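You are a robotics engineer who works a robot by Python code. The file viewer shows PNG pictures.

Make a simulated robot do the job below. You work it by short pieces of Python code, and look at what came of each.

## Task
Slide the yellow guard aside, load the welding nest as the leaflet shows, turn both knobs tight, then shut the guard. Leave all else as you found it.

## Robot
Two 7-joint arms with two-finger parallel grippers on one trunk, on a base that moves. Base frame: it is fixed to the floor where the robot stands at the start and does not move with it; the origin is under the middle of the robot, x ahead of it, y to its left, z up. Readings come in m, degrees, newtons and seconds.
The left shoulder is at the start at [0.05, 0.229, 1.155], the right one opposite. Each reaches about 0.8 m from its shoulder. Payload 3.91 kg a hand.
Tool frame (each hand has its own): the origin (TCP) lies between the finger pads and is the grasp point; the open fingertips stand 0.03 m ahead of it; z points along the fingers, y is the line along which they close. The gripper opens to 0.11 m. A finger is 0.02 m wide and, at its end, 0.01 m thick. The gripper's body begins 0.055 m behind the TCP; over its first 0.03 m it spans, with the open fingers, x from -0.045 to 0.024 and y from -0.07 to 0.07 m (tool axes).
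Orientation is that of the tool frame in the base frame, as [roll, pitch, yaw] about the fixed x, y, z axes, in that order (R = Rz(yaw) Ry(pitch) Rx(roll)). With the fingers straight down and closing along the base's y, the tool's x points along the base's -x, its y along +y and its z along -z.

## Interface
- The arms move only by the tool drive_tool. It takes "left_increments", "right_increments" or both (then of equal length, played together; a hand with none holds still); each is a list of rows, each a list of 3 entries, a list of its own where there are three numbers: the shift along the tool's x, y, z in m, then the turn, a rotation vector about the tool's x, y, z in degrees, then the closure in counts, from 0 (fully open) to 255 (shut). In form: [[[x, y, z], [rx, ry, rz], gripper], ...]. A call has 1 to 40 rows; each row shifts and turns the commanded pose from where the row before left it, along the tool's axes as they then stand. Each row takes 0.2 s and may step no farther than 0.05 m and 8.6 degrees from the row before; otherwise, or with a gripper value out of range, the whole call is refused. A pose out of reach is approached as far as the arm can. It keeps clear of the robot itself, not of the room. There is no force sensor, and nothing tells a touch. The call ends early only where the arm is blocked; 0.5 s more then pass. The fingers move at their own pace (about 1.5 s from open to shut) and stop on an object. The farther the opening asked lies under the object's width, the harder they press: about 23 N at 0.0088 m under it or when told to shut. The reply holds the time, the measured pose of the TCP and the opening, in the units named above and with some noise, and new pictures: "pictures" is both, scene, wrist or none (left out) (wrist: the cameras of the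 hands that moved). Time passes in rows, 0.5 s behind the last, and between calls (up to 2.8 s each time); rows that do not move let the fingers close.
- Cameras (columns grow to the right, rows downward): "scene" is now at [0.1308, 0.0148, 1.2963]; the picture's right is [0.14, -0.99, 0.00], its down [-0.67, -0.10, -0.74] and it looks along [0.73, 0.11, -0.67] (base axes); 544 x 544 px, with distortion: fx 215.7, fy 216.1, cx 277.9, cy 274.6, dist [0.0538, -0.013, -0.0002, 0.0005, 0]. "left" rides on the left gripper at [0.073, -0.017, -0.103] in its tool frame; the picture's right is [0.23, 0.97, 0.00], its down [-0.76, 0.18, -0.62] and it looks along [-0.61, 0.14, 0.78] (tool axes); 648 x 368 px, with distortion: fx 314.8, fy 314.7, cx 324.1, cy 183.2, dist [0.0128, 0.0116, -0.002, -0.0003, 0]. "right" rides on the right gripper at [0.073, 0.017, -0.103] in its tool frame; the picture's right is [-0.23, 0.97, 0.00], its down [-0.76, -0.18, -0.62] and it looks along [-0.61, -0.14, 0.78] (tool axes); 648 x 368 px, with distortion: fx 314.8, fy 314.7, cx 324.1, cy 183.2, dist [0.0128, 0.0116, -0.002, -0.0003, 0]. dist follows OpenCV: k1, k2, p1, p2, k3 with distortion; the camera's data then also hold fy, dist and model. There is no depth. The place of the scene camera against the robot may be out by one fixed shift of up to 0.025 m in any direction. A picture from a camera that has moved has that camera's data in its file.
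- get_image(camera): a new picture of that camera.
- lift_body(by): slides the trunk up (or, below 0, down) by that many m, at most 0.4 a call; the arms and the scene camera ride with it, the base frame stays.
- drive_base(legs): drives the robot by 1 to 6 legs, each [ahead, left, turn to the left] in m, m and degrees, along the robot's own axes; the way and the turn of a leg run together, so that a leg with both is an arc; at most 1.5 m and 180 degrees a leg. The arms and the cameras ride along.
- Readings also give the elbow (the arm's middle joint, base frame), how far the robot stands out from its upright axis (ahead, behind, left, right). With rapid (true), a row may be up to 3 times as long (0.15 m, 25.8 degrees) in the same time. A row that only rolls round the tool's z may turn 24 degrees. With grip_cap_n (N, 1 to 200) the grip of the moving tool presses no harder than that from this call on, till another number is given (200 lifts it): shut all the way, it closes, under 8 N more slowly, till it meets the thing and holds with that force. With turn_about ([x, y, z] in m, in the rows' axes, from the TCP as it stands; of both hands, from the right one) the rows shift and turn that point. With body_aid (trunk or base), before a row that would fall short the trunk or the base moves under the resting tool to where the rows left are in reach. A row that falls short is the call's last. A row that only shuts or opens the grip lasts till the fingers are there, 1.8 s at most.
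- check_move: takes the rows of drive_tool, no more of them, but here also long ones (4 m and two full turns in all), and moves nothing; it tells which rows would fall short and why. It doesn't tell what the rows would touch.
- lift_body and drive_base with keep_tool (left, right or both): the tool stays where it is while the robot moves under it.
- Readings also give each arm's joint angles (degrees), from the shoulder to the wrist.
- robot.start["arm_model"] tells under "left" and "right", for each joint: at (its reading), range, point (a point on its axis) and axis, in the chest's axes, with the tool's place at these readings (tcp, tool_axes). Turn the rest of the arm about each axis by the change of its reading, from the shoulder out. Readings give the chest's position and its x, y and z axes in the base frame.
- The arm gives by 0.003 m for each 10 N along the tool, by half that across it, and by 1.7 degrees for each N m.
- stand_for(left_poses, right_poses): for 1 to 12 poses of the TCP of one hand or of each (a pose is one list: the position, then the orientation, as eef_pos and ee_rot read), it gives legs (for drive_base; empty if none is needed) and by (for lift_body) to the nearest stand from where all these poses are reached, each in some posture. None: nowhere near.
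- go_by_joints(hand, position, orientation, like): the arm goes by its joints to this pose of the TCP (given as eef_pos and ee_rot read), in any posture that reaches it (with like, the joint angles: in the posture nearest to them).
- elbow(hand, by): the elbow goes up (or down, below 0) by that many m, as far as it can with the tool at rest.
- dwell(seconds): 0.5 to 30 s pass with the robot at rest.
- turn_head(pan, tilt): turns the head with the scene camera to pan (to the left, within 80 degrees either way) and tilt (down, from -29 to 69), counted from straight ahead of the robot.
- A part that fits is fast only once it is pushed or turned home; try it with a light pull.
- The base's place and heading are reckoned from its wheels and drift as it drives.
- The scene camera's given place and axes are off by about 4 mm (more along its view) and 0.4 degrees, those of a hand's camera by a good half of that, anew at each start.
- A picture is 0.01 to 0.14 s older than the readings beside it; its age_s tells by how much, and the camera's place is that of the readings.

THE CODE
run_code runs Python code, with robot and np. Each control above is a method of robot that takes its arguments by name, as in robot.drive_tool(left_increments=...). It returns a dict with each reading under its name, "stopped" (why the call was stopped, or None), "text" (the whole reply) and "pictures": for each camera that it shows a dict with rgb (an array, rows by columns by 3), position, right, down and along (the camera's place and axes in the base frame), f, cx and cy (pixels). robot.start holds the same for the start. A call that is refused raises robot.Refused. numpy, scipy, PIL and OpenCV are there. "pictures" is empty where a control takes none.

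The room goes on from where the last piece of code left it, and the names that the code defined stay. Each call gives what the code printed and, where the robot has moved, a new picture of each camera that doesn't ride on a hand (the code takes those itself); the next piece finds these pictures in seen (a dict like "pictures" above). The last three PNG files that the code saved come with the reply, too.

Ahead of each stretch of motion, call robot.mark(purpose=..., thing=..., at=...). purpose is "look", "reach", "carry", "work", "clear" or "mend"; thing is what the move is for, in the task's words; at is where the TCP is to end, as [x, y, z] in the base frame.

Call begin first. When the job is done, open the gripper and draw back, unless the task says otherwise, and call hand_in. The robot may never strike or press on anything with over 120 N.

Request:
begin()

```text
The code runs in /workdir/runs/start0.
clock: 0.0
left_eef_pos: [0.3995, 0.2322, 1.0643]
left_ee_rot: [-179.9, 0.0, -180.0]
left_finger_gap: 0.1103
left_joint angles: [96.8, 55.9, -79.1, 114.6, 100.6, -103.3, 60.3]
left_elbow: [0.2364, 0.4754, 1.1836]
right_eef_pos: [0.4701, -0.0983, 1.0479]
right_ee_rot: [-180.0, 0.0, 179.9]
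right_finger_gap: 0.1096
right_joint angles: [95.7, 28.5, -82.5, 93.3, -84.3, 99.9, -114.4]
right_elbow: [0.3315, -0.3599, 1.184]
trunk travel left (down, up): [-0.375, 0.128]
robot x, y, heading: [-0.0048, -0.0002, -0.0]
stands out: [0.515, 0.295, 0.539, 0.423]
chest position: [0.0, 0.0003, 1.1548]
chest axes: [[1.0, 0.0, 0.0], [0.0, 1.0, 0.0], [0.0, 0.0, 1.0]]
head pan, tilt: [8.3, 42.4]
at 0 s; pictures: scene
```

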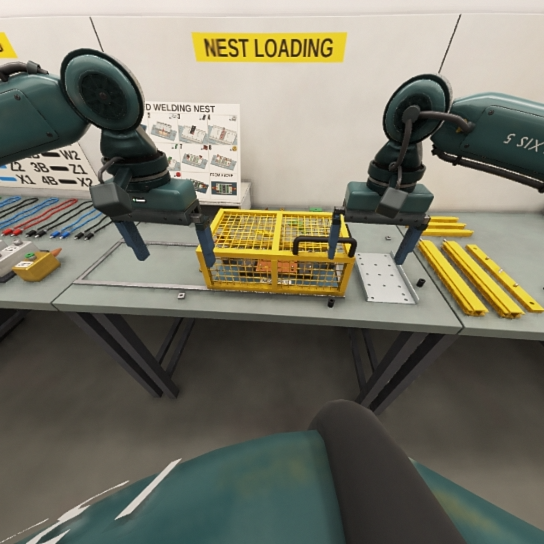

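```python
from PIL import Image
import cv2, json
print(robot.start.keys())
for k,v in robot.start.items():
    if k not in('pictures',): print(k, v)
P={}
for c in ['scene','left','right']:
    r=robot.get_image(camera=c)
    p=r['pictures'][c]; P[c]=p
    print(c,{k:v for k,v in p.items() if k!='rgb'})
    im=Image.fromarray(p['rgb']); im=im.resize((im.width*2,im.height*2),Image.LANCZOS); im.save(f'{c}.png')
```

```text
dict_keys(['stopped', 'text', 'clock', 'left_eef_pos', 'left_ee_rot', 'left_finger_gap', 'left_joint angles', 'left_elbow', 'right_eef_pos', 'right_ee_rot', 'right_finger_gap', 'right_joint angles', 'right_elbow', 'trunk travel left (down, up)', 'robot x, y, heading', 'stands out', 'chest position', 'chest axes', 'head pan, tilt', 'pictures', 'arm_model'])
stopped None
text clock: 0.0
left_eef_pos: [0.3995, 0.2322, 1.0643]
left_ee_rot: [-179.9, 0.0, -180.0]
left_finger_gap: 0.1103
left_joint angles: [96.8, 55.9, -79.1, 114.6, 100.6, -103.3, 60.3]
left_elbow: [0.2364, 0.4754, 1.1836]
right_eef_pos: [0.4701, -0.0983, 1.0479]
right_ee_rot: [-180.0, 0.0, 179.9]
right_finger_gap: 0.1096
right_joint angles: [95.7, 28.5, -82.5, 93.3, -84.3, 99.9, -114.4]
right_elbow: [0.3315, -0.3599, 1.184]
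trunk travel left (down, up): [-0.375, 0.128]
robot x, y, heading: [-0.0048, -0.0002, -0.0]
stands out: [0.515, 0.295, 0.539, 0.423]
chest position: [0.0, 0.0003, 1.1548]
chest axes: [[1.0, 0.0, 0.0], [0.0, 1.0, 0.0], [0.0, 0.0, 1.0]]
head pan, tilt: [8.3, 42.4]
clock 0.0
left_eef_pos [0.3995, 0.2322, 1.0643]
left_ee_rot [-179.9, 0.0, -180.0]
left_finger_gap 0.1103
left_joint angles [96.8, 55.9, -79.1, 114.6, 100.6, -103.3, 60.3]
left_elbow [0.2364, 0.4754, 1.1836]
right_eef_pos [0.4701, -0.0983, 1.0479]
right_ee_rot [-180.0, 0.0, 179.9]
right_finger_gap 0.1096
right_joint angles [95.7, 28.5, -82.5, 93.3, -84.3, 99.9, -114.4]
right_elbow [0.3315, -0.3599, 1.184]
trunk travel left (down, up) [-0.375, 0.128]
robot x, y, heading [-0.0048, -0.0002, -0.0]
stands out [0.515, 0.295, 0.539, 0.423]
chest position [0.0, 0.0003, 1.1548]
chest axes [[1.0, 0.0, 0.0], [0.0, 1.0, 0.0], [0.0, 0.0, 1.0]]
head pan, tilt [8.3, 42.4]
arm_model {'left': {'at': [96.81, 55.89, -79.09, 114.57, 100.64, -103.28, 60.33], 'range': [[-66.0, 170.0], [-23.0, 147.0], [-147.0, 147.0], [2.0, 144.0], [-164.0, 164.0], [-115.0, 115.0], [-172.0, 172.0]], 'point': [[0.05, 0.1646, 0.0], [0.05, 0.229, 0.0], [0.1018, 0.306, 0.0062], [0.2383, 0.4746, 0.0263], [0.3013, 0.404, 0.052], [0.3996, 0.2316, 0.0992], [0.3996, 0.2315, 0.0442]], 'axis': [[0.0, -1.0, 0.0], [-0.1186, 0.0, 0.9929], [-0.5569, -0.8279, -0.0665], [0.272, -0.1061, -0.9564], [-0.4822, 0.8451, -0.2309], [-0.8687, -0.4954, 0.0009], [0.0002, 0.0015, 1.0]], 'slides': [False, False, False, False, False, False, False], 'tcp': [0.3996, 0.2313, -0.0908], 'tool_axes': [[-1.0, -0.0004, 0.0002], [-0.0004, 1.0, -0.0015], [-0.0002, -0.0015, -1.0]]}, 'right': {'at': [95.73, 28.47, -82.51, 93.26, -84.31, 99.87, -114.35], 'range': [[-66.0, 170.0], [-23.0, 147.0],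 [-147.0, 147.0], [2.0, 144.0], [-164.0, 164.0], [-115.0, 115.0], [-172.0, 172.0]], 'point': [[0.05, -0.1646, 0.0], [0.05, -0.229, 0.0], [0.1313, -0.2733, 0.0082], [0.3303, -0.3593, 0.0307], [0.3873, -0.2817, 0.0492], [0.4703, -0.0987, 0.0842], [0.4703, -0.0987, 0.0292]], 'axis': [[0.0, -1.0, 0.0], [0.0999, 0.0, -0.995], [0.8747, -0.4767, 0.0878], [-0.1608, -0.1146, 0.9803], [0.4067, 0.8973, 0.1716], [-0.9108, 0.4128, 0.0], [0.0002, 0.0003, -1.0]], 'slides': [False, False, False, False, False, False, False], 'tcp': [0.4703, -0.0986, -0.1058], 'tool_axes': [[-1.0, 0.0006, -0.0002], [0.0006, 1.0, 0.0003], [0.0002, 0.0003, -1.0]]}}
scene {'position': array([0.1308, 0.0148, 1.2963]), 'right': array([ 0.1444, -0.9895,  0.    ]), 'down': array([-0.6676, -0.0974, -0.7381]), 'along': array([ 0.7304,  0.1066, -0.6747]), 'f': 215.7, 'cx': 277.9, 'cy': 274.6, 'fy': 216.1, 'dist': array([ 0.0538, -0.013 , -0.0002,  0.0005,  0.    ]), 'model': 'radial', 'age_s': 0.126}
left {'position': array([0.3273, 0.2138, 1.1682]), 'right': array([-0.2274,  0.9738, -0.0011]), 'down': array([0.762 , 0.1786, 0.6224]), 'along': array([ 0.6063,  0.1407, -0.7827]), 'f': 314.8, 'cx': 324.1, 'cy': 183.2, 'fy': 314.7, 'dist': array([ 0.0128,  0.0116, -0.002 , -0.0003,  0.    ]), 'model': 'radial', 'age_s': 0.111}
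right {'position': array([ 0.3975, -0.0824,  1.1529]), 'right': array([ 0.2273,  0.9738, -0.    ]), 'down': array([ 0.7618, -0.1778,  0.623 ]), 'along': array([ 0.6067, -0.1416, -0.7822]), 'f': 314.8, 'cx': 324.1, 'cy': 183.2, 'fy': 314.7, 'dist': array([ 0.0128,  0.0116, -0.002 , -0.0003,  0.    ]), 'model': 'radial', 'age_s': 0.14}
at 0 s; pictures: scene.png, left.png, right.png
```

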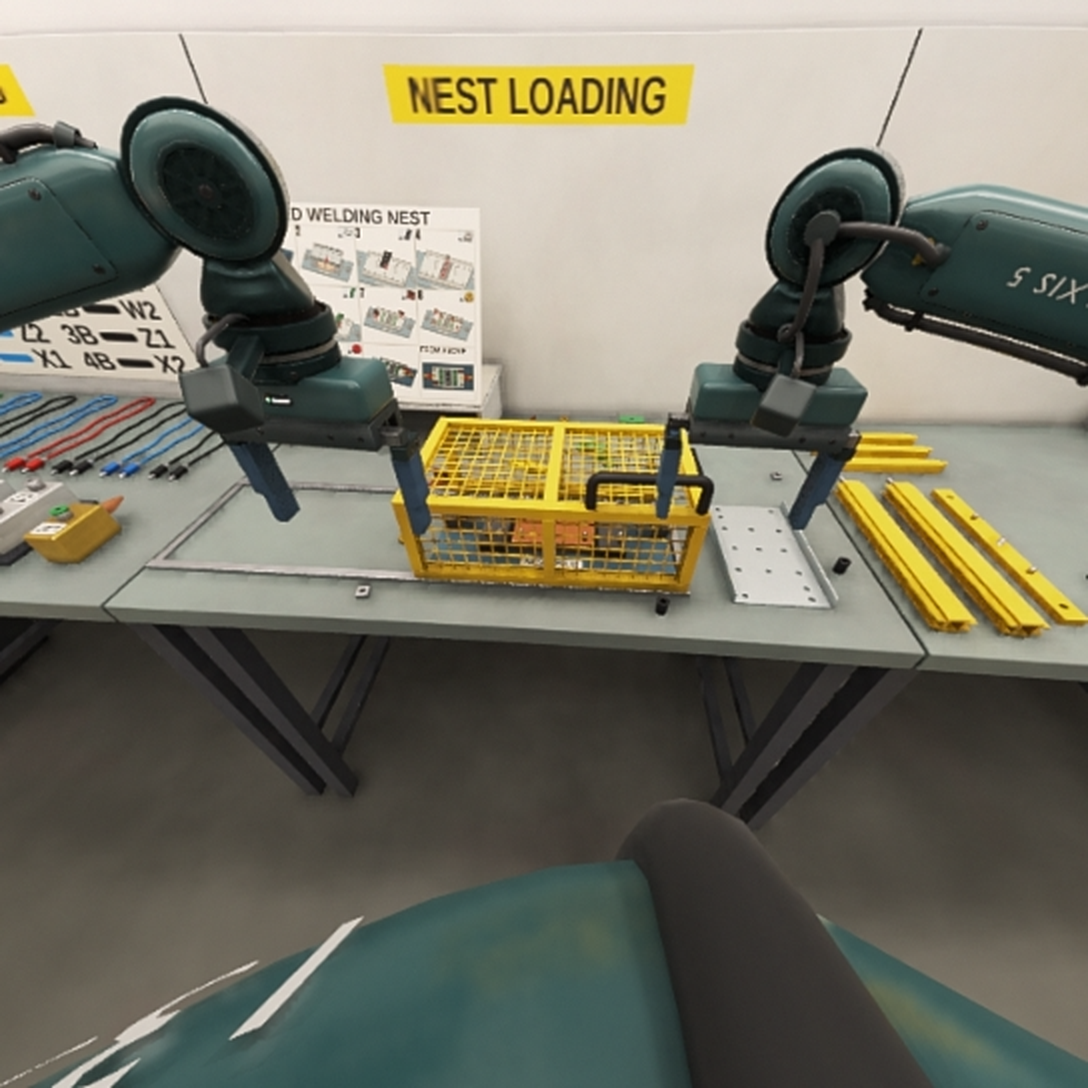

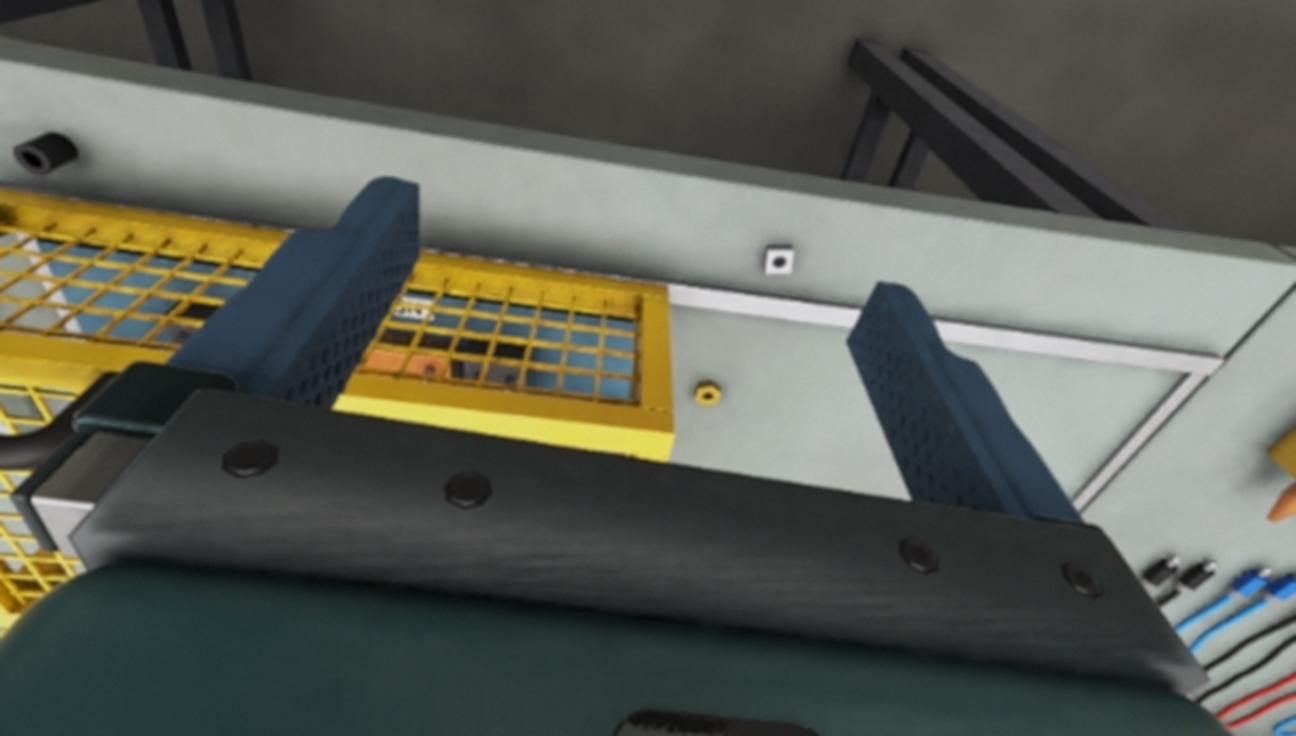

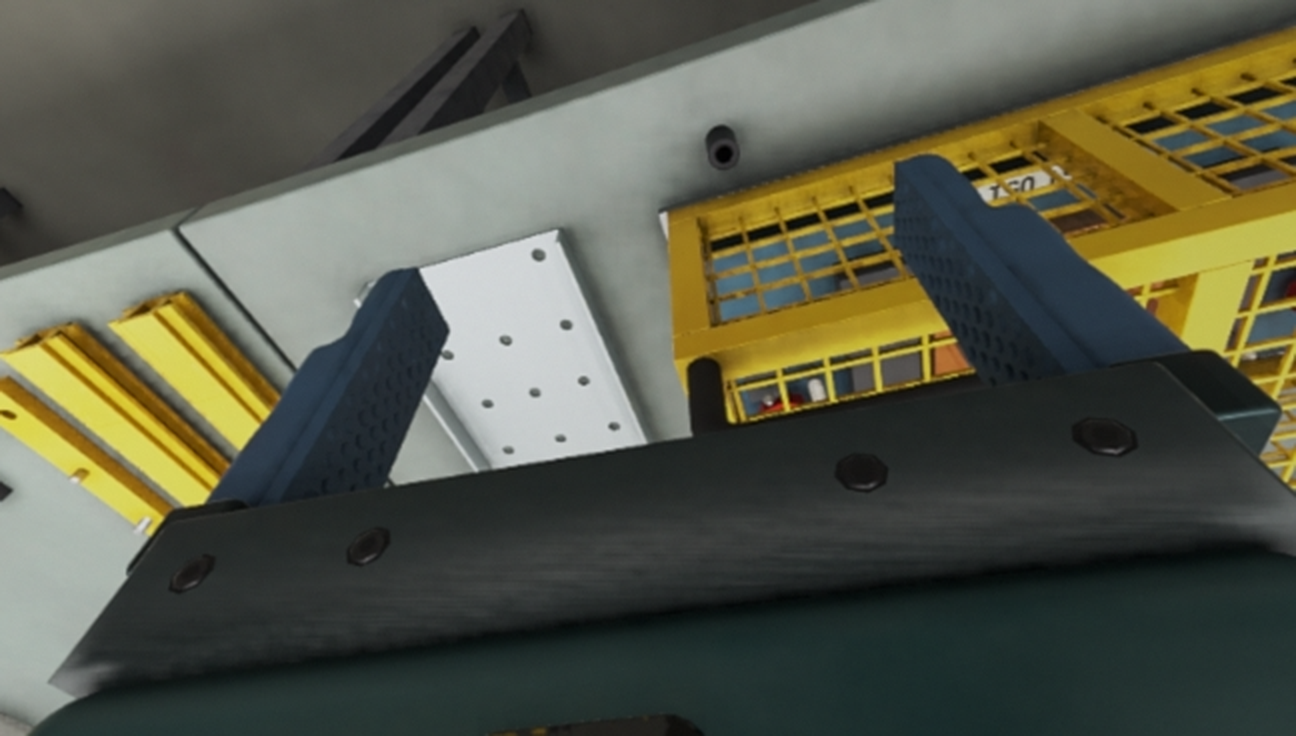

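```python
from scipy.spatial.transform import Rotation as Rot
def avg(c,n=6):
    ims=[]
    for i in range(n):
        p=robot.get_image(camera=c)['pictures'][c]; ims.append(p['rgb'].astype(float))
    p=dict(p); p['rgb']=np.clip(np.mean(ims,0),0,255).astype(np.uint8); return p
def crop(p,x0,y0,x1,y1,s,name,grid=None):
    a=p['rgb'][y0:y1,x0:x1]
    b=cv2.resize(a,None,fx=s,fy=s,interpolation=cv2.INTER_CUBIC)
    if grid:
        b=b.copy()
        for x in range((x0//grid+1)*grid,x1,grid):
            X=int((x-x0+.5)*s); cv2.line(b,(X,0),(X,8),(255,0,0),1); cv2.putText(b,str(x),(X-12,20),0,0.4,(255,0,0),1)
        for y in range((y0//grid+1)*grid,y1,grid):
            Y=int((y-y0+.5)*s); cv2.line(b,(0,Y),(8,Y),(255,0,0),1); cv2.putText(b,str(y),(10,Y+4),0,0.4,(255,0,0),1)
    Image.fromarray(b).save(name)
def KD(p):
    return np.array([[p['f'],0,p['cx']],[0,p['fy'],p['cy']],[0,0,1.]]),np.array(p['dist'],float)
def camR(p):
    M=np.array([p['right'],p['down'],p['along']],float).T
    u,s,vt=np.linalg.svd(M); return u@vt
def ray(p,u,v):
    K,D=KD(p)
    n=cv2.undistortPointsIter(np.array([[[u,v]]],float),K,D,None,None,(3,50,1e-10))[0,0]
    d=camR(p)@np.array([n[0],n[1],1.]); return np.array(p['position'],float),d/np.linalg.norm(d)
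def onz(p,u,v,z):
    o,d=ray(p,u,v); return o+d*(z-o[2])/d[2]
def proj(p,X):
    K,D=KD(p); X=np.atleast_2d(np.array(X,float))
    Y=(X-p['position'])@camR(p)
    return cv2.projectPoints(Y,np.zeros(3),np.zeros(3),K,D)[0][:,0]
def tri(*obs):
    A=np.zeros((3,3));b=np.zeros(3);rs=[]
    for p,u,v in obs:
        o,d=ray(p,u,v);M=np.eye(3)-np.outer(d,d);A+=M;b+=M@o;rs.append((o,d))
    X=np.linalg.solve(A,b)
    return X.round(4),[round(float(np.linalg.norm(np.cross(X-o,d))),4) for o,d in rs]
S0=avg('scene');L0=avg('left');R0=avg('right')
crop(S0,130,90,260,215,8,'a.png',10)
crop(S0,170,190,440,320,5,'b.png',10)
```

```text
at 0 s; pictures: a.png, b.png
```

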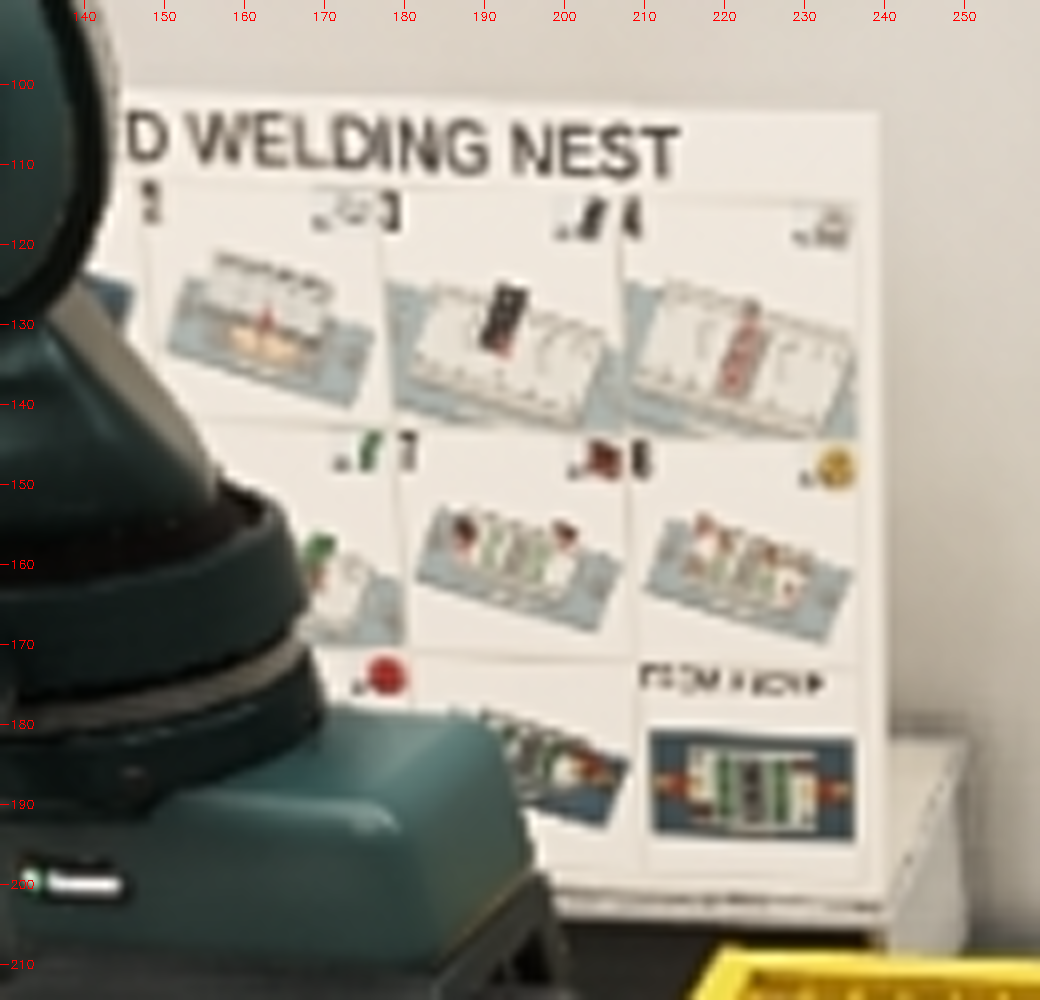

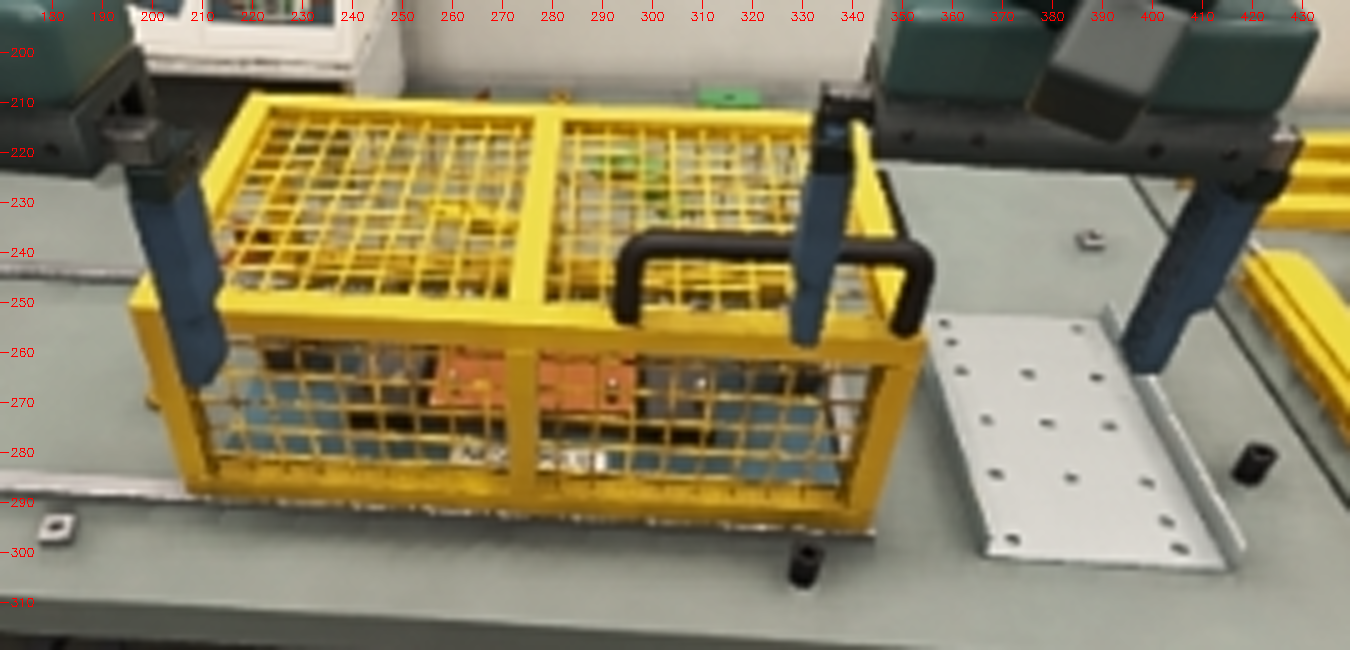

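```python
print('sqnut',tri((S0,181,294.5),(L0,389.3,130.5)))
print('spacer top',tri((S0,331,299.6),(L0,16,78),(R0,361,76.3)))
print('spacer top LR',tri((L0,16,78),(R0,361,76.3)))
print('plate hole',tri((S0,372,297.3),(R0,269,127)))
print('guard top FL',tri((S0,196,250.5),(L0,337,215)))
print('guard bottom FL',tri((S0,207,288),(L0,333,143)))
print('guard top FR',tri((S0,354.5,257.5),(R0,337,179)))
print('guard bottom FR',tri((S0,343.5,295.5),(R0,333,106.5)))
print('rail end',tri((S0,73,283),(L0,612,180)))
crop(R0,250,20,648,260,3,'a.png',20)
crop(L0,0,20,450,260,3,'b.png',20)
```

```text
sqnut (array([0.4655, 0.313 , 0.8853]), [0.0006, 0.0006])
spacer top (array([ 0.519 , -0.0688,  0.8506]), [0.0118, 0.0077, 0.0077])
spacer top LR (array([ 0.5196, -0.0716,  0.836 ]), [0.0022, 0.0022])
plate hole (array([ 0.527 , -0.1664,  0.8846]), [0.0001, 0.0001])
guard top FL (array([0.4917, 0.2575, 1.0025]), [0.0075, 0.0075])
guard bottom FL (array([0.498 , 0.2608, 0.8805]), [0.0032, 0.0032])
guard top FR (array([ 0.5031, -0.095 ,  1.0185]), [0.0049, 0.0049])
guard bottom FR (array([ 0.5223, -0.0999,  0.8835]), [0.0032, 0.0032])
rail end (array([0.4787, 0.617 , 0.8666]), [0.01, 0.01])
at 0 s; pictures: a.png, b.png
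```

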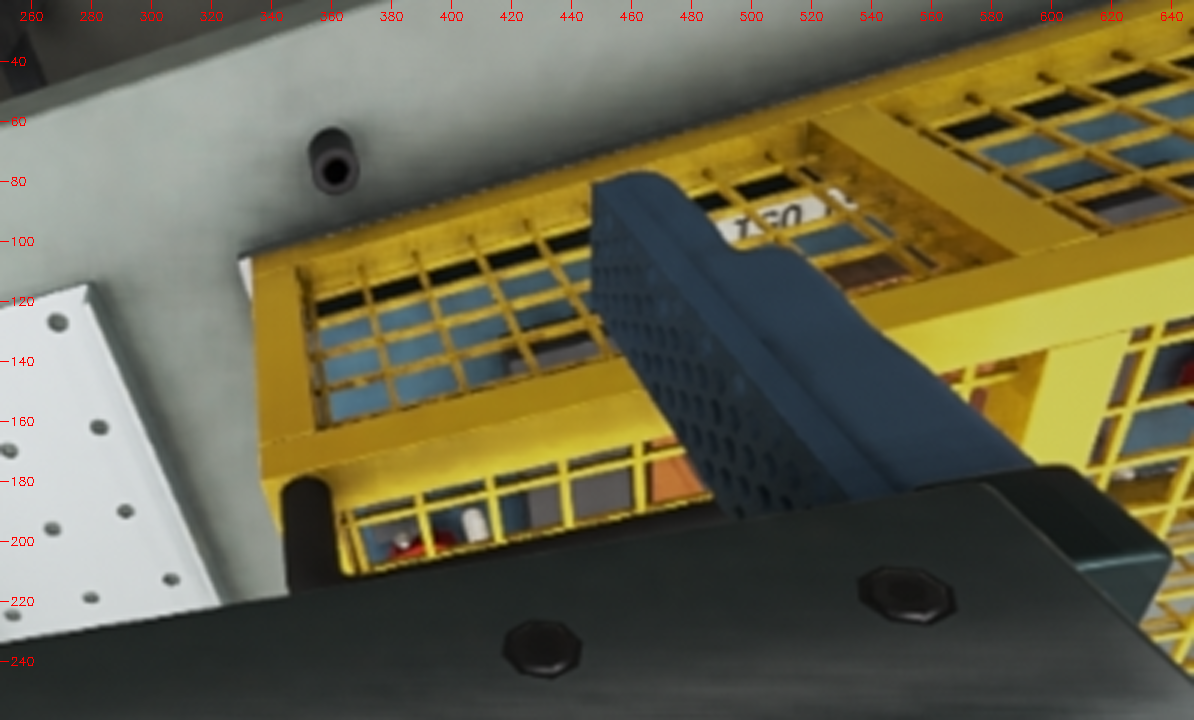

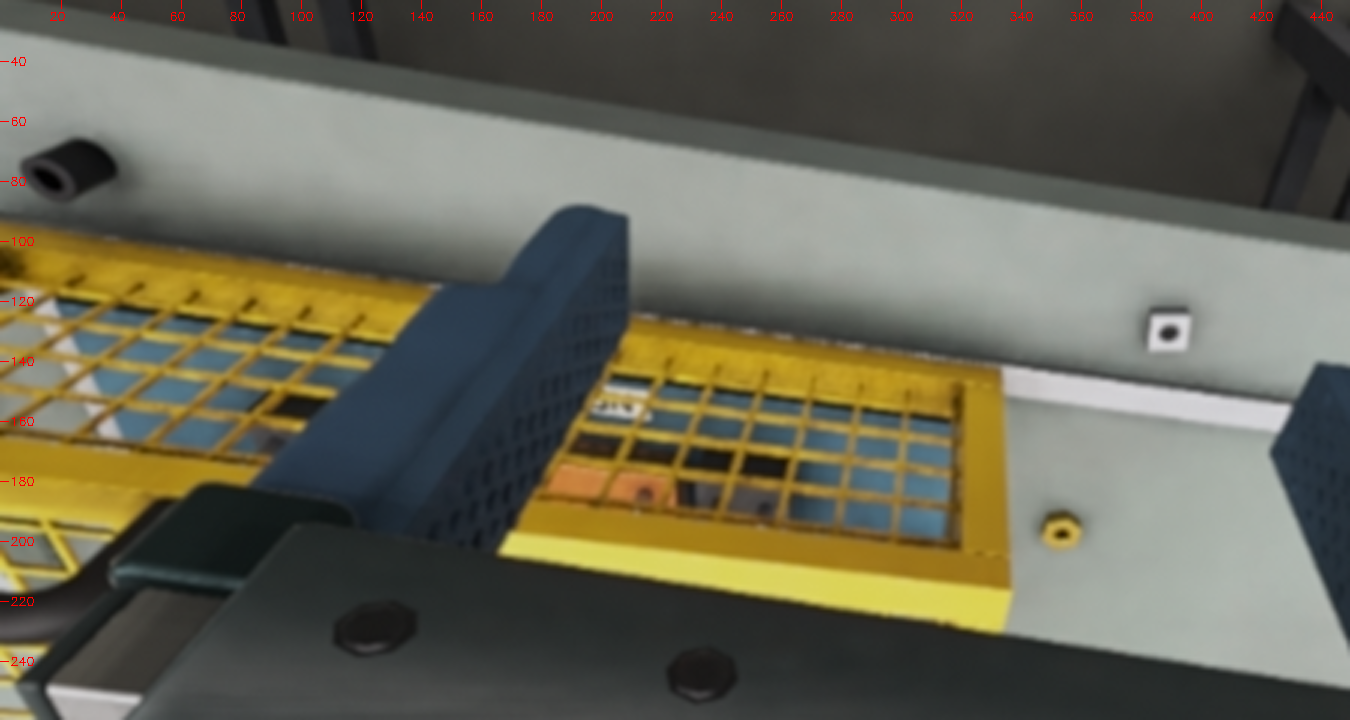

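```python
def pose(r,h):
    return np.array(r[h+'_eef_pos'],float),Rot.from_euler('xyz',r[h+'_ee_rot'],degrees=True).as_matrix()
def overlay(p,pts,x0,y0,x1,y1,s,name,lines=None,grid=10):
    crop(p,x0,y0,x1,y1,s,name,grid)
    b=np.array(Image.open(name))
    if pts is not None and len(pts):
        uv=proj(p,pts)
        for u,v in uv: cv2.drawMarker(b,(int((u-x0+.5)*s),int((v-y0+.5)*s)),(255,0,255),cv2.MARKER_CROSS,9,1)
    for L in (lines or []):
        uv=proj(p,L); q=((uv-[x0,y0]+.5)*s*16).astype(np.int32); cv2.polylines(b,[q],False,(0,255,255),1,cv2.LINE_AA,4)
    Image.fromarray(b).save(name)
def tips(r,h):
    t,R=pose(r,h); g=r[h+'_finger_gap']/2
    return [t+R@np.array([x,s*y,0.03]) for s in(-1,1) for x in(-.01,.01) for y in (g,g+.01)]
T=tips(robot.start,'left')+tips(robot.start,'right')
overlay(S0,T,110,220,230,285,10,'a.png')
overlay(S0,T,310,220,430,285,10,'b.png')
overlay(R0,T,100,40,560,260,3,'c.png',grid=20)
```

```text
at 0 s; pictures: a.png, b.png, c.png
```

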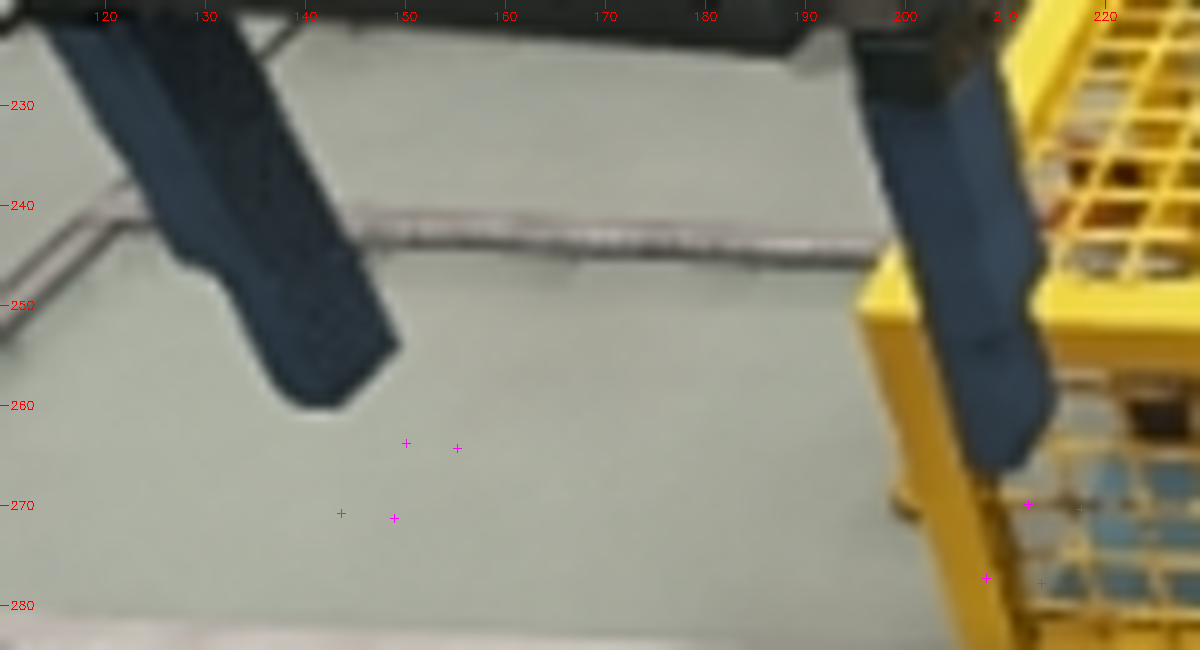

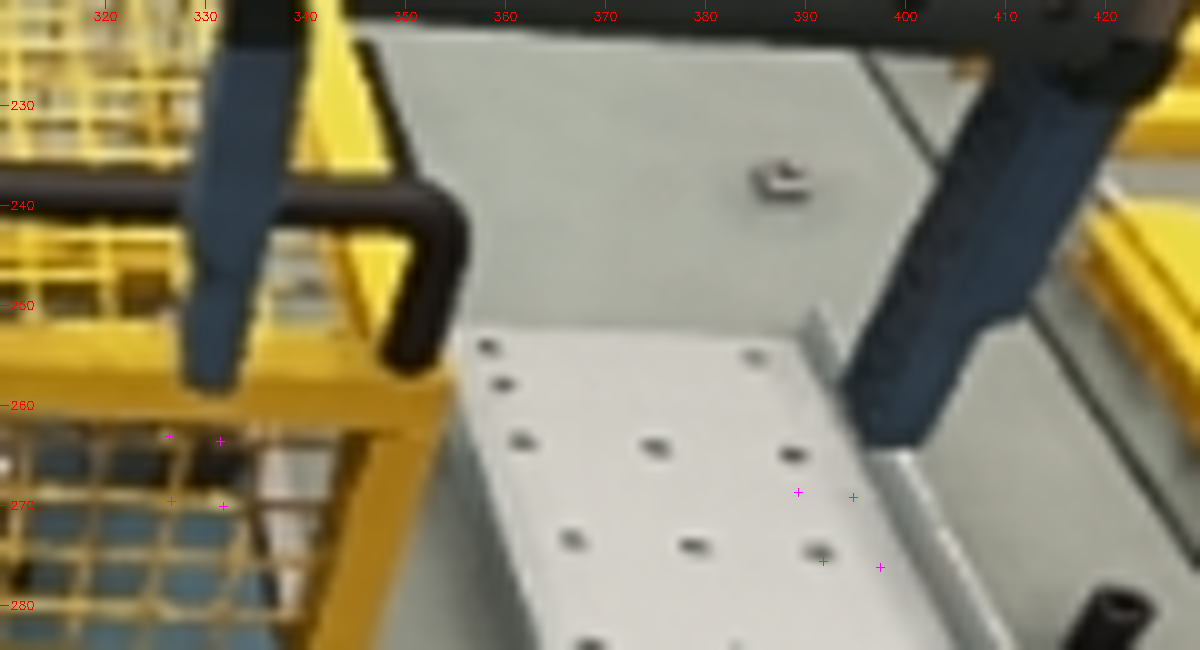

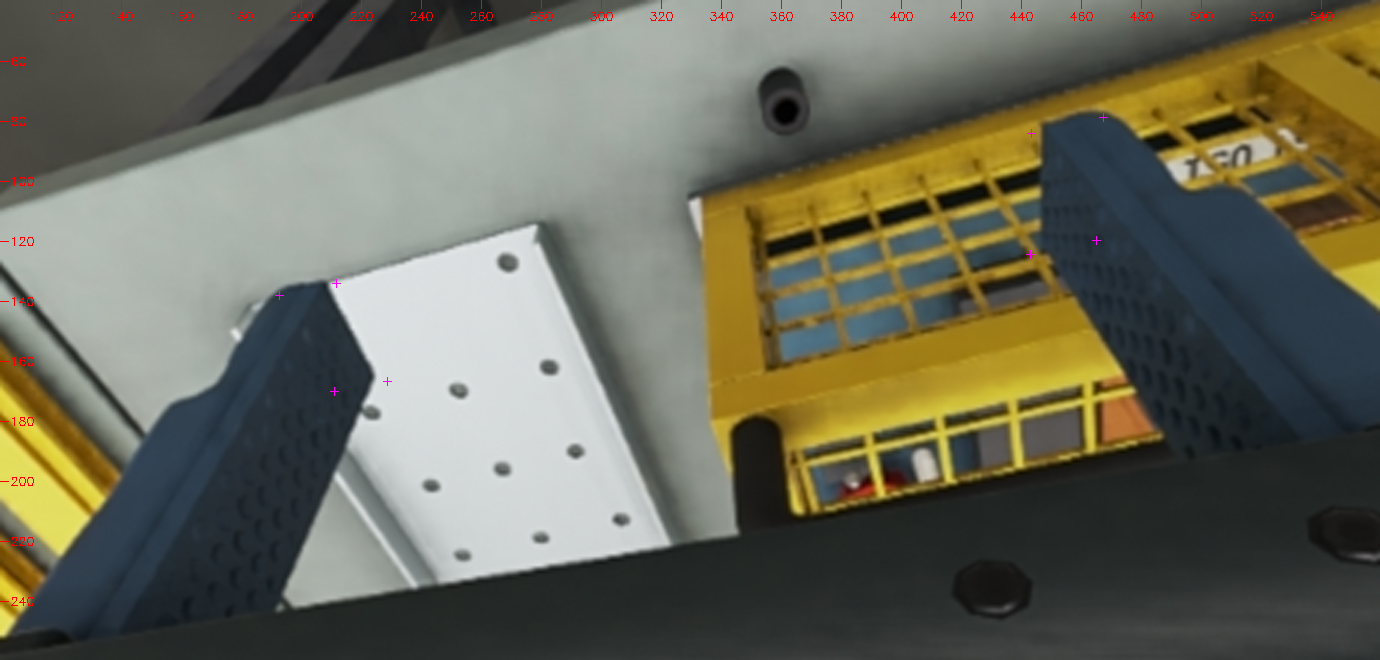

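```python
from scipy.optimize import least_squares
T=np.array(T)
uvT=proj(S0,T); print(np.c_[T.round(3),uvT.round(1)])
tl,Rl=pose(robot.start,'left'); tr,Rr=pose(robot.start,'right')
X=[tl+Rl@[-.01,.056,.03],tl+Rl@[.01,.056,.03],tl+Rl@[.01,-.06,.03],tr+Rr@[.01,.06,.03],tr+Rr@[.01,-.06,.03]]
U=np.array([(149.3,254),(143.5,260.3),(209,266.6),(330.5,258.7),(398.5,264.3)])
def sh(p,d):
    q=dict(p); q['position']=np.array(p['position'])+d; return q
f=least_squares(lambda d:(proj(sh(S0,d),X)-U).ravel(),np.zeros(3)); print(f.x,f.fun.round(1))
DS=f.x; S=sh(S0,DS)
print('sqnut',tri((S,181,294.5),(L0,389.3,130.5)))
print('spacer top',tri((S,331,299.6),(L0,16,78),(R0,361,76.3)))
print('plate hole',tri((S,372,297.3),(R0,269,127)))
print('guard top FL',tri((S,196,250.5),(L0,337,215)))
print('guard bottom FL',tri((S,207,288),(L0,333,143)))
print('guard top FR',tri((S,354.5,257.5),(R0,337,179)))
print('guard bottom FR',tri((S,343.5,295.5),(R0,333,106.5)))
print('rail end',tri((S,73,283),(L0,612,180)))
```

```text
[[ 4.100e-01  1.770e-01  1.034e+00  2.124e+02  2.699e+02]
 [ 4.100e-01  1.670e-01  1.034e+00  2.176e+02  2.704e+02]
 [ 3.900e-01  1.770e-01  1.034e+00  2.082e+02  2.773e+02]
 [ 3.900e-01  1.670e-01  1.034e+00  2.137e+02  2.779e+02]
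 [ 4.100e-01  2.870e-01  1.034e+00  1.553e+02  2.643e+02]
 [ 4.100e-01  2.970e-01  1.034e+00  1.502e+02  2.638e+02]
 [ 3.900e-01  2.870e-01  1.034e+00  1.489e+02  2.714e+02]
 [ 3.900e-01  2.970e-01  1.034e+00  1.437e+02  2.708e+02]
 [ 4.800e-01 -1.530e-01  1.018e+00  3.894e+02  2.688e+02]
 [ 4.800e-01 -1.630e-01  1.018e+00  3.949e+02  2.693e+02]
 [ 4.600e-01 -1.530e-01  1.018e+00  3.918e+02  2.757e+02]
 [ 4.600e-01 -1.630e-01  1.018e+00  3.976e+02  2.762e+02]
 [ 4.800e-01 -4.400e-02  1.018e+00  3.315e+02  2.636e+02]
 [ 4.800e-01 -3.400e-02  1.018e+00  3.265e+02  2.632e+02]
 [ 4.600e-01 -4.300e-02  1.018e+00  3.319e+02  2.701e+02]
 [ 4.600e-01 -3.300e-02  1.018e+00  3.266e+02  2.696e+02]]
[-0.00301901 -0.00095304 -0.02349475] [ 0.9 -0.9 -0.1 -0.3 -0.9 -0.4  0.1  0.7  0.1  0.9]
sqnut (array([0.4907, 0.3341, 0.8297]), [0.0018, 0.0018])
spacer top (array([ 0.5194, -0.0706,  0.8384]), [0.0018, 0.0016, 0.0031])
plate hole (array([ 0.5534, -0.1821,  0.8305]), [0.0013, 0.0013])
guard top FL (array([0.5203, 0.2706, 0.9623]), [0.0001, 0.0001])
guard bottom FL (array([0.5196, 0.2708, 0.8353]), [0.0018, 0.0018])
guard top FR (array([ 0.5419, -0.1044,  0.9656]), [0.0017, 0.0017])
guard bottom FR (array([ 0.5432, -0.1055,  0.8359]), [0.0011, 0.0011])
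rail end (array([0.5107, 0.6875, 0.8025]), [0.0021, 0.0021])
at 0 s; pictures: none, as the robot has not moved
```

```python
for n,uv in dict(back=(300,210),back2=(390,212),back3=(251,209),green=(315,209),front=(200,311),front2=(400,326),sq=(387.5,238),railL=(121,240.5),railL0=(73,283)).items(): print(n,onz(S,*uv,0.82).round(3))
print('guard back',onz(S,220,208.5,.964),onz(S,338,213,.964))
def onx(p,u,v,x):
    o,d=ray(p,u,v); return o+d*(x-o[0])/d[0]
for x in (0.9,0.95,1.0,1.05,1.1):
    print(x,[onx(S,*uv,x).round(3) for uv in [(239,103),(240,201),(145,100.5),(251,182)]])
print('handle',[onz(S,*uv,.964).round(3) for uv in [(295,253),(350.5,255)]])
print('handle top',[onx(S,*uv,.545).round(3) for uv in [(300,238.5),(345,240)]])
crop(S0,0,180,272,330,5,'a.png',10)
crop(S0,330,190,544,340,6,'b.png',10)
```

```text
back [1.066 0.048 0.82 ]
back2 [ 1.097 -0.348  0.82 ]
back3 [1.044 0.273 0.82 ]
green [ 1.086 -0.019  0.82 ]
front [0.449 0.266 0.82 ]
front2 [ 0.478 -0.235  0.82 ]
sq [ 0.878 -0.292  0.82 ]
railL [0.717 0.679 0.82 ]
railL0 [0.497 0.666 0.82 ]
guard back [0.74050701 0.28762911 0.964     ] [ 0.7631498  -0.07837749  0.964     ]
0.9 [array([0.9  , 0.239, 1.206]), array([0.9  , 0.273, 0.92 ]), array([0.9  , 0.525, 1.205]), array([0.9  , 0.223, 0.992])]
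0.95 [array([0.95 , 0.253, 1.202]), array([0.95 , 0.29 , 0.897]), array([0.95 , 0.558, 1.2  ]), array([0.95 , 0.237, 0.974])]
1.0 [array([1.   , 0.268, 1.198]), array([1.   , 0.306, 0.874]), array([1.   , 0.591, 1.196]), array([1.   , 0.251, 0.956])]
1.05 [array([1.05 , 0.283, 1.193]), array([1.05 , 0.323, 0.852]), array([1.05 , 0.624, 1.191]), array([1.05 , 0.264, 0.938])]
1.1 [array([1.1  , 0.297, 1.189]), array([1.1  , 0.34 , 0.829]), array([1.1  , 0.657, 1.187]), array([1.1  , 0.278, 0.92 ])]
handle [array([0.543, 0.033, 0.964]), array([ 0.554, -0.096,  0.964])]
handle top [array([0.545, 0.024, 1.004]), array([ 0.545, -0.073,  1.009])]
at 0 s; pictures: a.png, b.png
```

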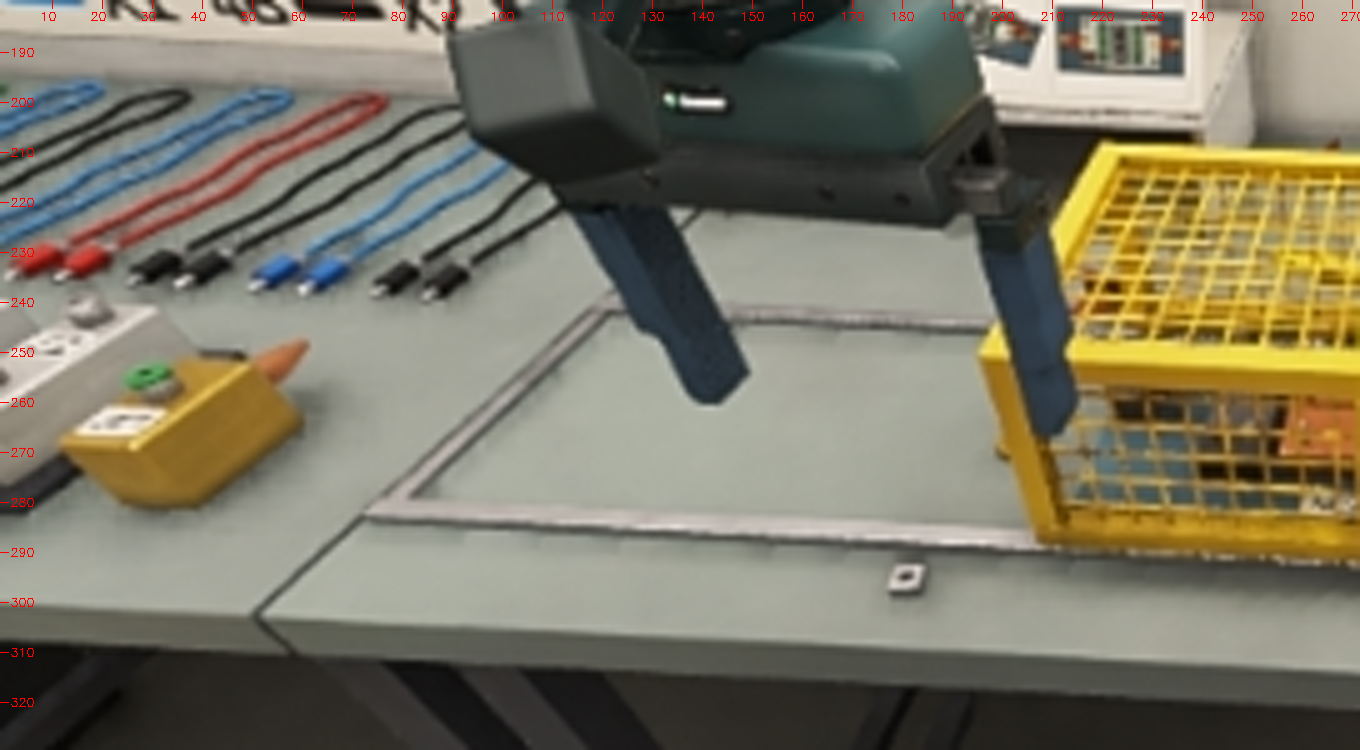

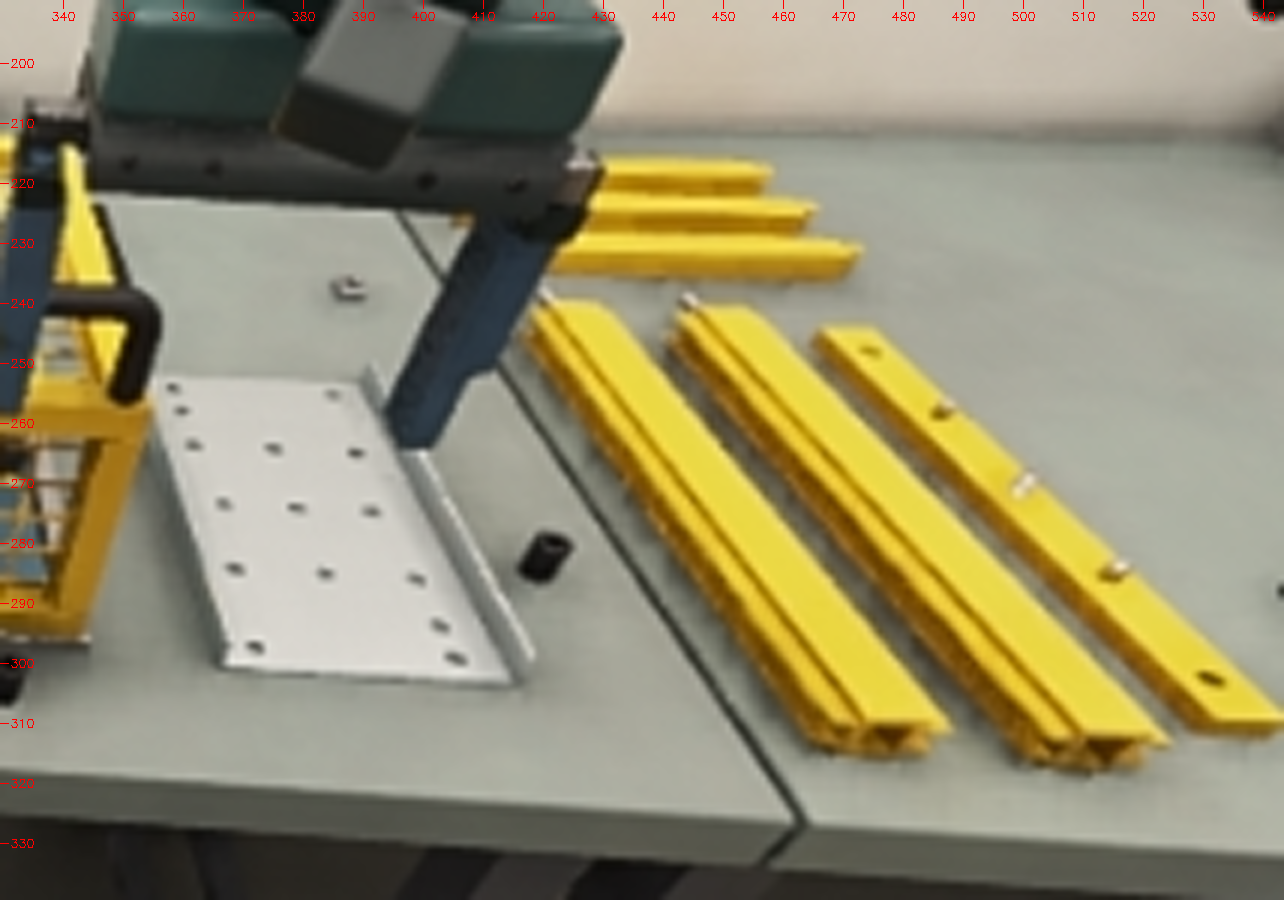

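```python
def eul(R): return Rot.from_matrix(R).as_euler('xyz',degrees=True).round(2).tolist()
RD=np.diag([-1.,1,-1])
def Rz(a): return Rot.from_euler('z',a,degrees=True).as_matrix()
def Ry(a): return Rot.from_euler('y',a,degrees=True).as_matrix()
def Rx(a): return Rot.from_euler('x',a,degrees=True).as_matrix()
def ori(yaw=0,pitch=0,spin=0): # fingers down, leaned by pitch so they point along heading yaw; spin about the fingers
    return Rz(yaw)@Ry(-pitch)@RD@Rz(spin)
for x in (0.8,0.85,0.9,0.95,1.0,1.05,1.1):
    try:
        r=robot.stand_for(left_poses=[[x,0.1,0.86]+eul(RD)],right_poses=[[x,-0.1,0.86]+eul(RD)])
        print(x,r['text'] if r else r)
    except Exception as e: print(x,'err',e)
```

```text
0.8 legs: [[0.3, 0.0, 0.0]]
by: 0.0
0.85 legs: [[0.3, 0.0, 0.0]]
by: -0.1
0.9 legs: [[0.3, 0.0, 0.0]]
by: -0.1
0.95 legs: None
by: None
1.0 legs: None
by: None
1.05 legs: None
by: None
1.1 legs: None
by: None
at 0 s; pictures: scene
```

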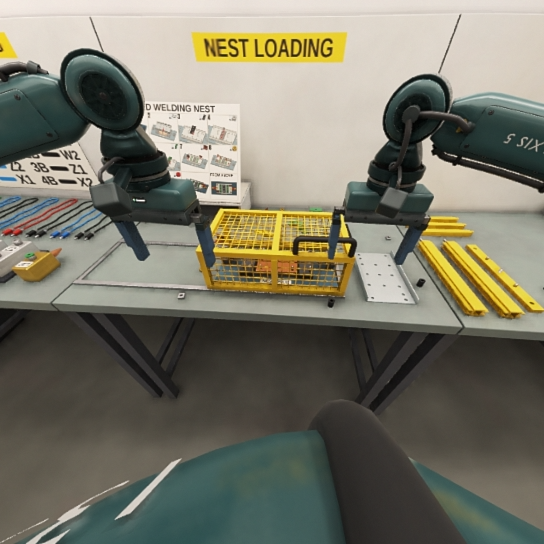

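```python
from scipy.spatial.transform import Slerp
ST=robot.start
CMD={'left':[np.array([0.3995,0.2318,1.0643]),RD.copy(),0],'right':[np.array([0.4701,-0.0984,1.0485]),RD.copy(),0]}
def sync(r,hands=('left','right')):
    for h in hands:
        t,R=pose(r,h); CMD[h][0]=t; CMD[h][1]=R
def ang(Ra,Rb): return np.degrees(np.linalg.norm(Rot.from_matrix(Ra.T@Rb).as_rotvec()))
def dense(h,wps,blend=0.03):
    """wps: list of (pos,R,grip). returns a dense rounded path"""
    pts=[(CMD[h][0],CMD[h][1],CMD[h][2])]
    for w in wps:
        p=pts[-1][0] if w[0] is None else np.array(w[0],float)
        R=pts[-1][1] if len(w)<2 or w[1] is None else w[1]
        g=pts[-1][2] if len(w)<3 or w[2] is None else w[2]
        pts.append((p,R,g))
    return pts
def plan(h,wps,v=0.04,w=7.5,n=None,blend=0.03,ease=True):
    pts=dense(h,wps)
    cost=[max(np.linalg.norm(b[0]-a[0])/v,ang(a[1],b[1])/w,1e-3) for a,b in zip(pts,pts[1:])]
    s=np.r_[0,np.cumsum(cost)]
    N=int(np.ceil(s[-1]-1e-6))+(1 if ease and s[-1]>2 else 0)
    if n: N=max(n,N)
    N=max(N,1)
    wts=np.ones(N)
    if ease and s[-1]>2: wts[0]=.5; wts[-1]=.5
    u=np.cumsum(wts)/wts.sum()*s[-1]
    Ps=np.array([p[0] for p in pts]); G=np.array([p[2] for p in pts],float)
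    sl=Slerp(s,Rot.from_matrix([p[1] for p in pts]))
    def P(x):
        q=np.array([np.interp(x,s,Ps[:,k]) for k in range(3)])
        for i in range(1,len(pts)-1):
            la=np.linalg.norm(Ps[i]-Ps[i-1]); lb=np.linalg.norm(Ps[i+1]-Ps[i])
            if la<1e-4 or lb<1e-4 or blend<=0: continue
            fa=min(.5,blend/la); fb=min(.5,blend/lb); d=min(fa*cost[i-1],fb*cost[i])
            if abs(x-s[i])<d:
                A=Ps[i]+(Ps[i-1]-Ps[i])*d/cost[i-1]; B=Ps[i]+(Ps[i+1]-Ps[i])*d/cost[i]; t=(x-s[i]+d)/(2*d)
                q=(1-t)**2*A+2*t*(1-t)*Ps[i]+t*t*B
        return q
    return [(P(x),sl(min(x,s[-1])).as_matrix(),float(np.interp(x,s,G))) for x in u]
def rows_of(h,seq):
    p,R,_=CMD[h]; rows=[]
    for q,Q,g in seq:
        rows.append([(R.T@(q-p)).round(6).tolist(),np.degrees(Rot.from_matrix(R.T@Q).as_rotvec()).round(4).tolist(),int(round(g))]); p,R=q,Q
    return rows
def brief(r):
    s=f"t={r['clock']} stop={r['stopped']}"
    for h in('left','right'):
        t,R=pose(r,h); s+=f"\n {h}: {r[h+'_eef_pos']} {r[h+'_ee_rot']} gap {r[h+'_finger_gap']} err {((t-CMD[h][0])*1000).round(1)} {ang(R,CMD[h][1]):.1f}deg q {r[h+'_joint angles']}"
    print(s)
LAST=robot.start
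def seqs(left=None,right=None,**k):
    W={h:w for h,w in(('left',left),('right',right)) if w}
    n=max(len(plan(h,w,**k)) for h,w in W.items())
    k=dict(k); k['n']=max(n,k.get('n') or 0)
    return {h:plan(h,w,**k) for h,w in W.items()}
def chk(left=None,right=None,**k):
    Q=seqs(left,right,**k)
    r=robot.check_move(**{h+'_increments':rows_of(h,q) for h,q in Q.items()}); print(len(list(Q.values())[0]),'rows:',r['text'])
def play(Q,quiet=False,**kw):
    global LAST
    r=robot.drive_tool(**{h+'_increments':rows_of(h,q) for h,q in Q.items()},**kw)
    for h,q in Q.items(): CMD[h]=[q[-1][0].copy(),q[-1][1].copy(),q[-1][2]]
    LAST=r
    if not quiet or r['stopped']: brief(r)
    if r['stopped']: print(r['text']); sync(r,Q.keys())
    return r
def go(left=None,right=None,cap=None,quiet=False,**k):
    return play(seqs(left,right,**k),quiet=quiet,**({'grip_cap_n':cap} if cap else {}))
CAM={'left':np.array([0.073,-0.017,-0.103]),'right':np.array([0.073,0.017,-0.103])}
def campose(h,c,R): return np.array(c)-R@CAM[h]
R1=ori(3,68,10)
print(campose('left',[0.706-.25,0.46,1.148],R1))
chk(left=[(campose('left',[0.706-.25,0.46,1.148],R1),R1)],right=[([0.40,-0.30,1.10],RD)])
```

```text
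[0.57915454 0.47052525 1.17880873]
11 rows: every row is in reach
at 0 s; pictures: scene
```

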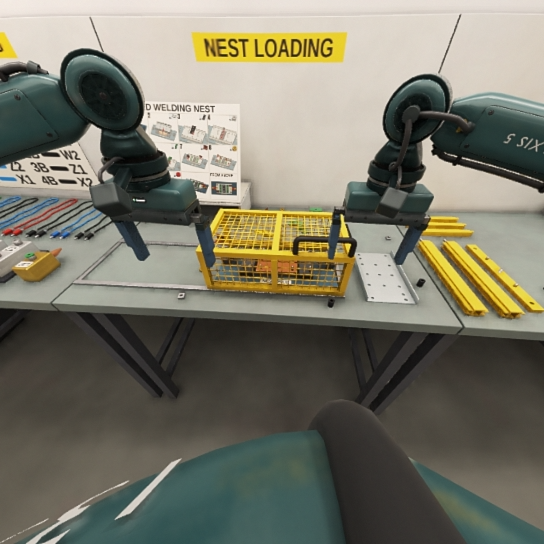

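```python
R1=ori(3,68,13)
pL=campose('left',[0.706-.25,0.46,1.148],R1)
robot.mark(purpose='look',thing='leaflet',at=pL.tolist())
r=go(left=[(pL,R1)],right=[([0.40,-0.30,1.10],RD)])
L1=avg('left'); S1=sh(avg('scene'),DS); R1p=avg('right')
def rot180(p,name,s=2):
    Image.fromarray(cv2.resize(p['rgb'][::-1,::-1],None,fx=s,fy=s,interpolation=cv2.INTER_CUBIC)).save(name)
rot180(L1,'a.png'); crop(S1,90,85,260,225,7,'b.png',10); rot180(R1p,'c.png')
```

```text
t=2.9 stop=None
 left: [0.5785, 0.468, 1.18] [151.2, 64.8, 151.5] gap 0.1103 err [-0.9  1.4  1.1] 0.3deg q [90.1, 79.8, -73.2, 97.9, 63.4, -43.9, 17.3]
 right: [0.4007, -0.3014, 1.103] [-180.0, 0.0, 179.9] gap 0.1096 err [ 0.7 -1.4  3. ] 0.1deg q [100.4, 64.3, -77.0, 110.2, -77.5, 109.2, -131.4]
at 3 s; pictures: scene, a.png, b.png, c.png
```

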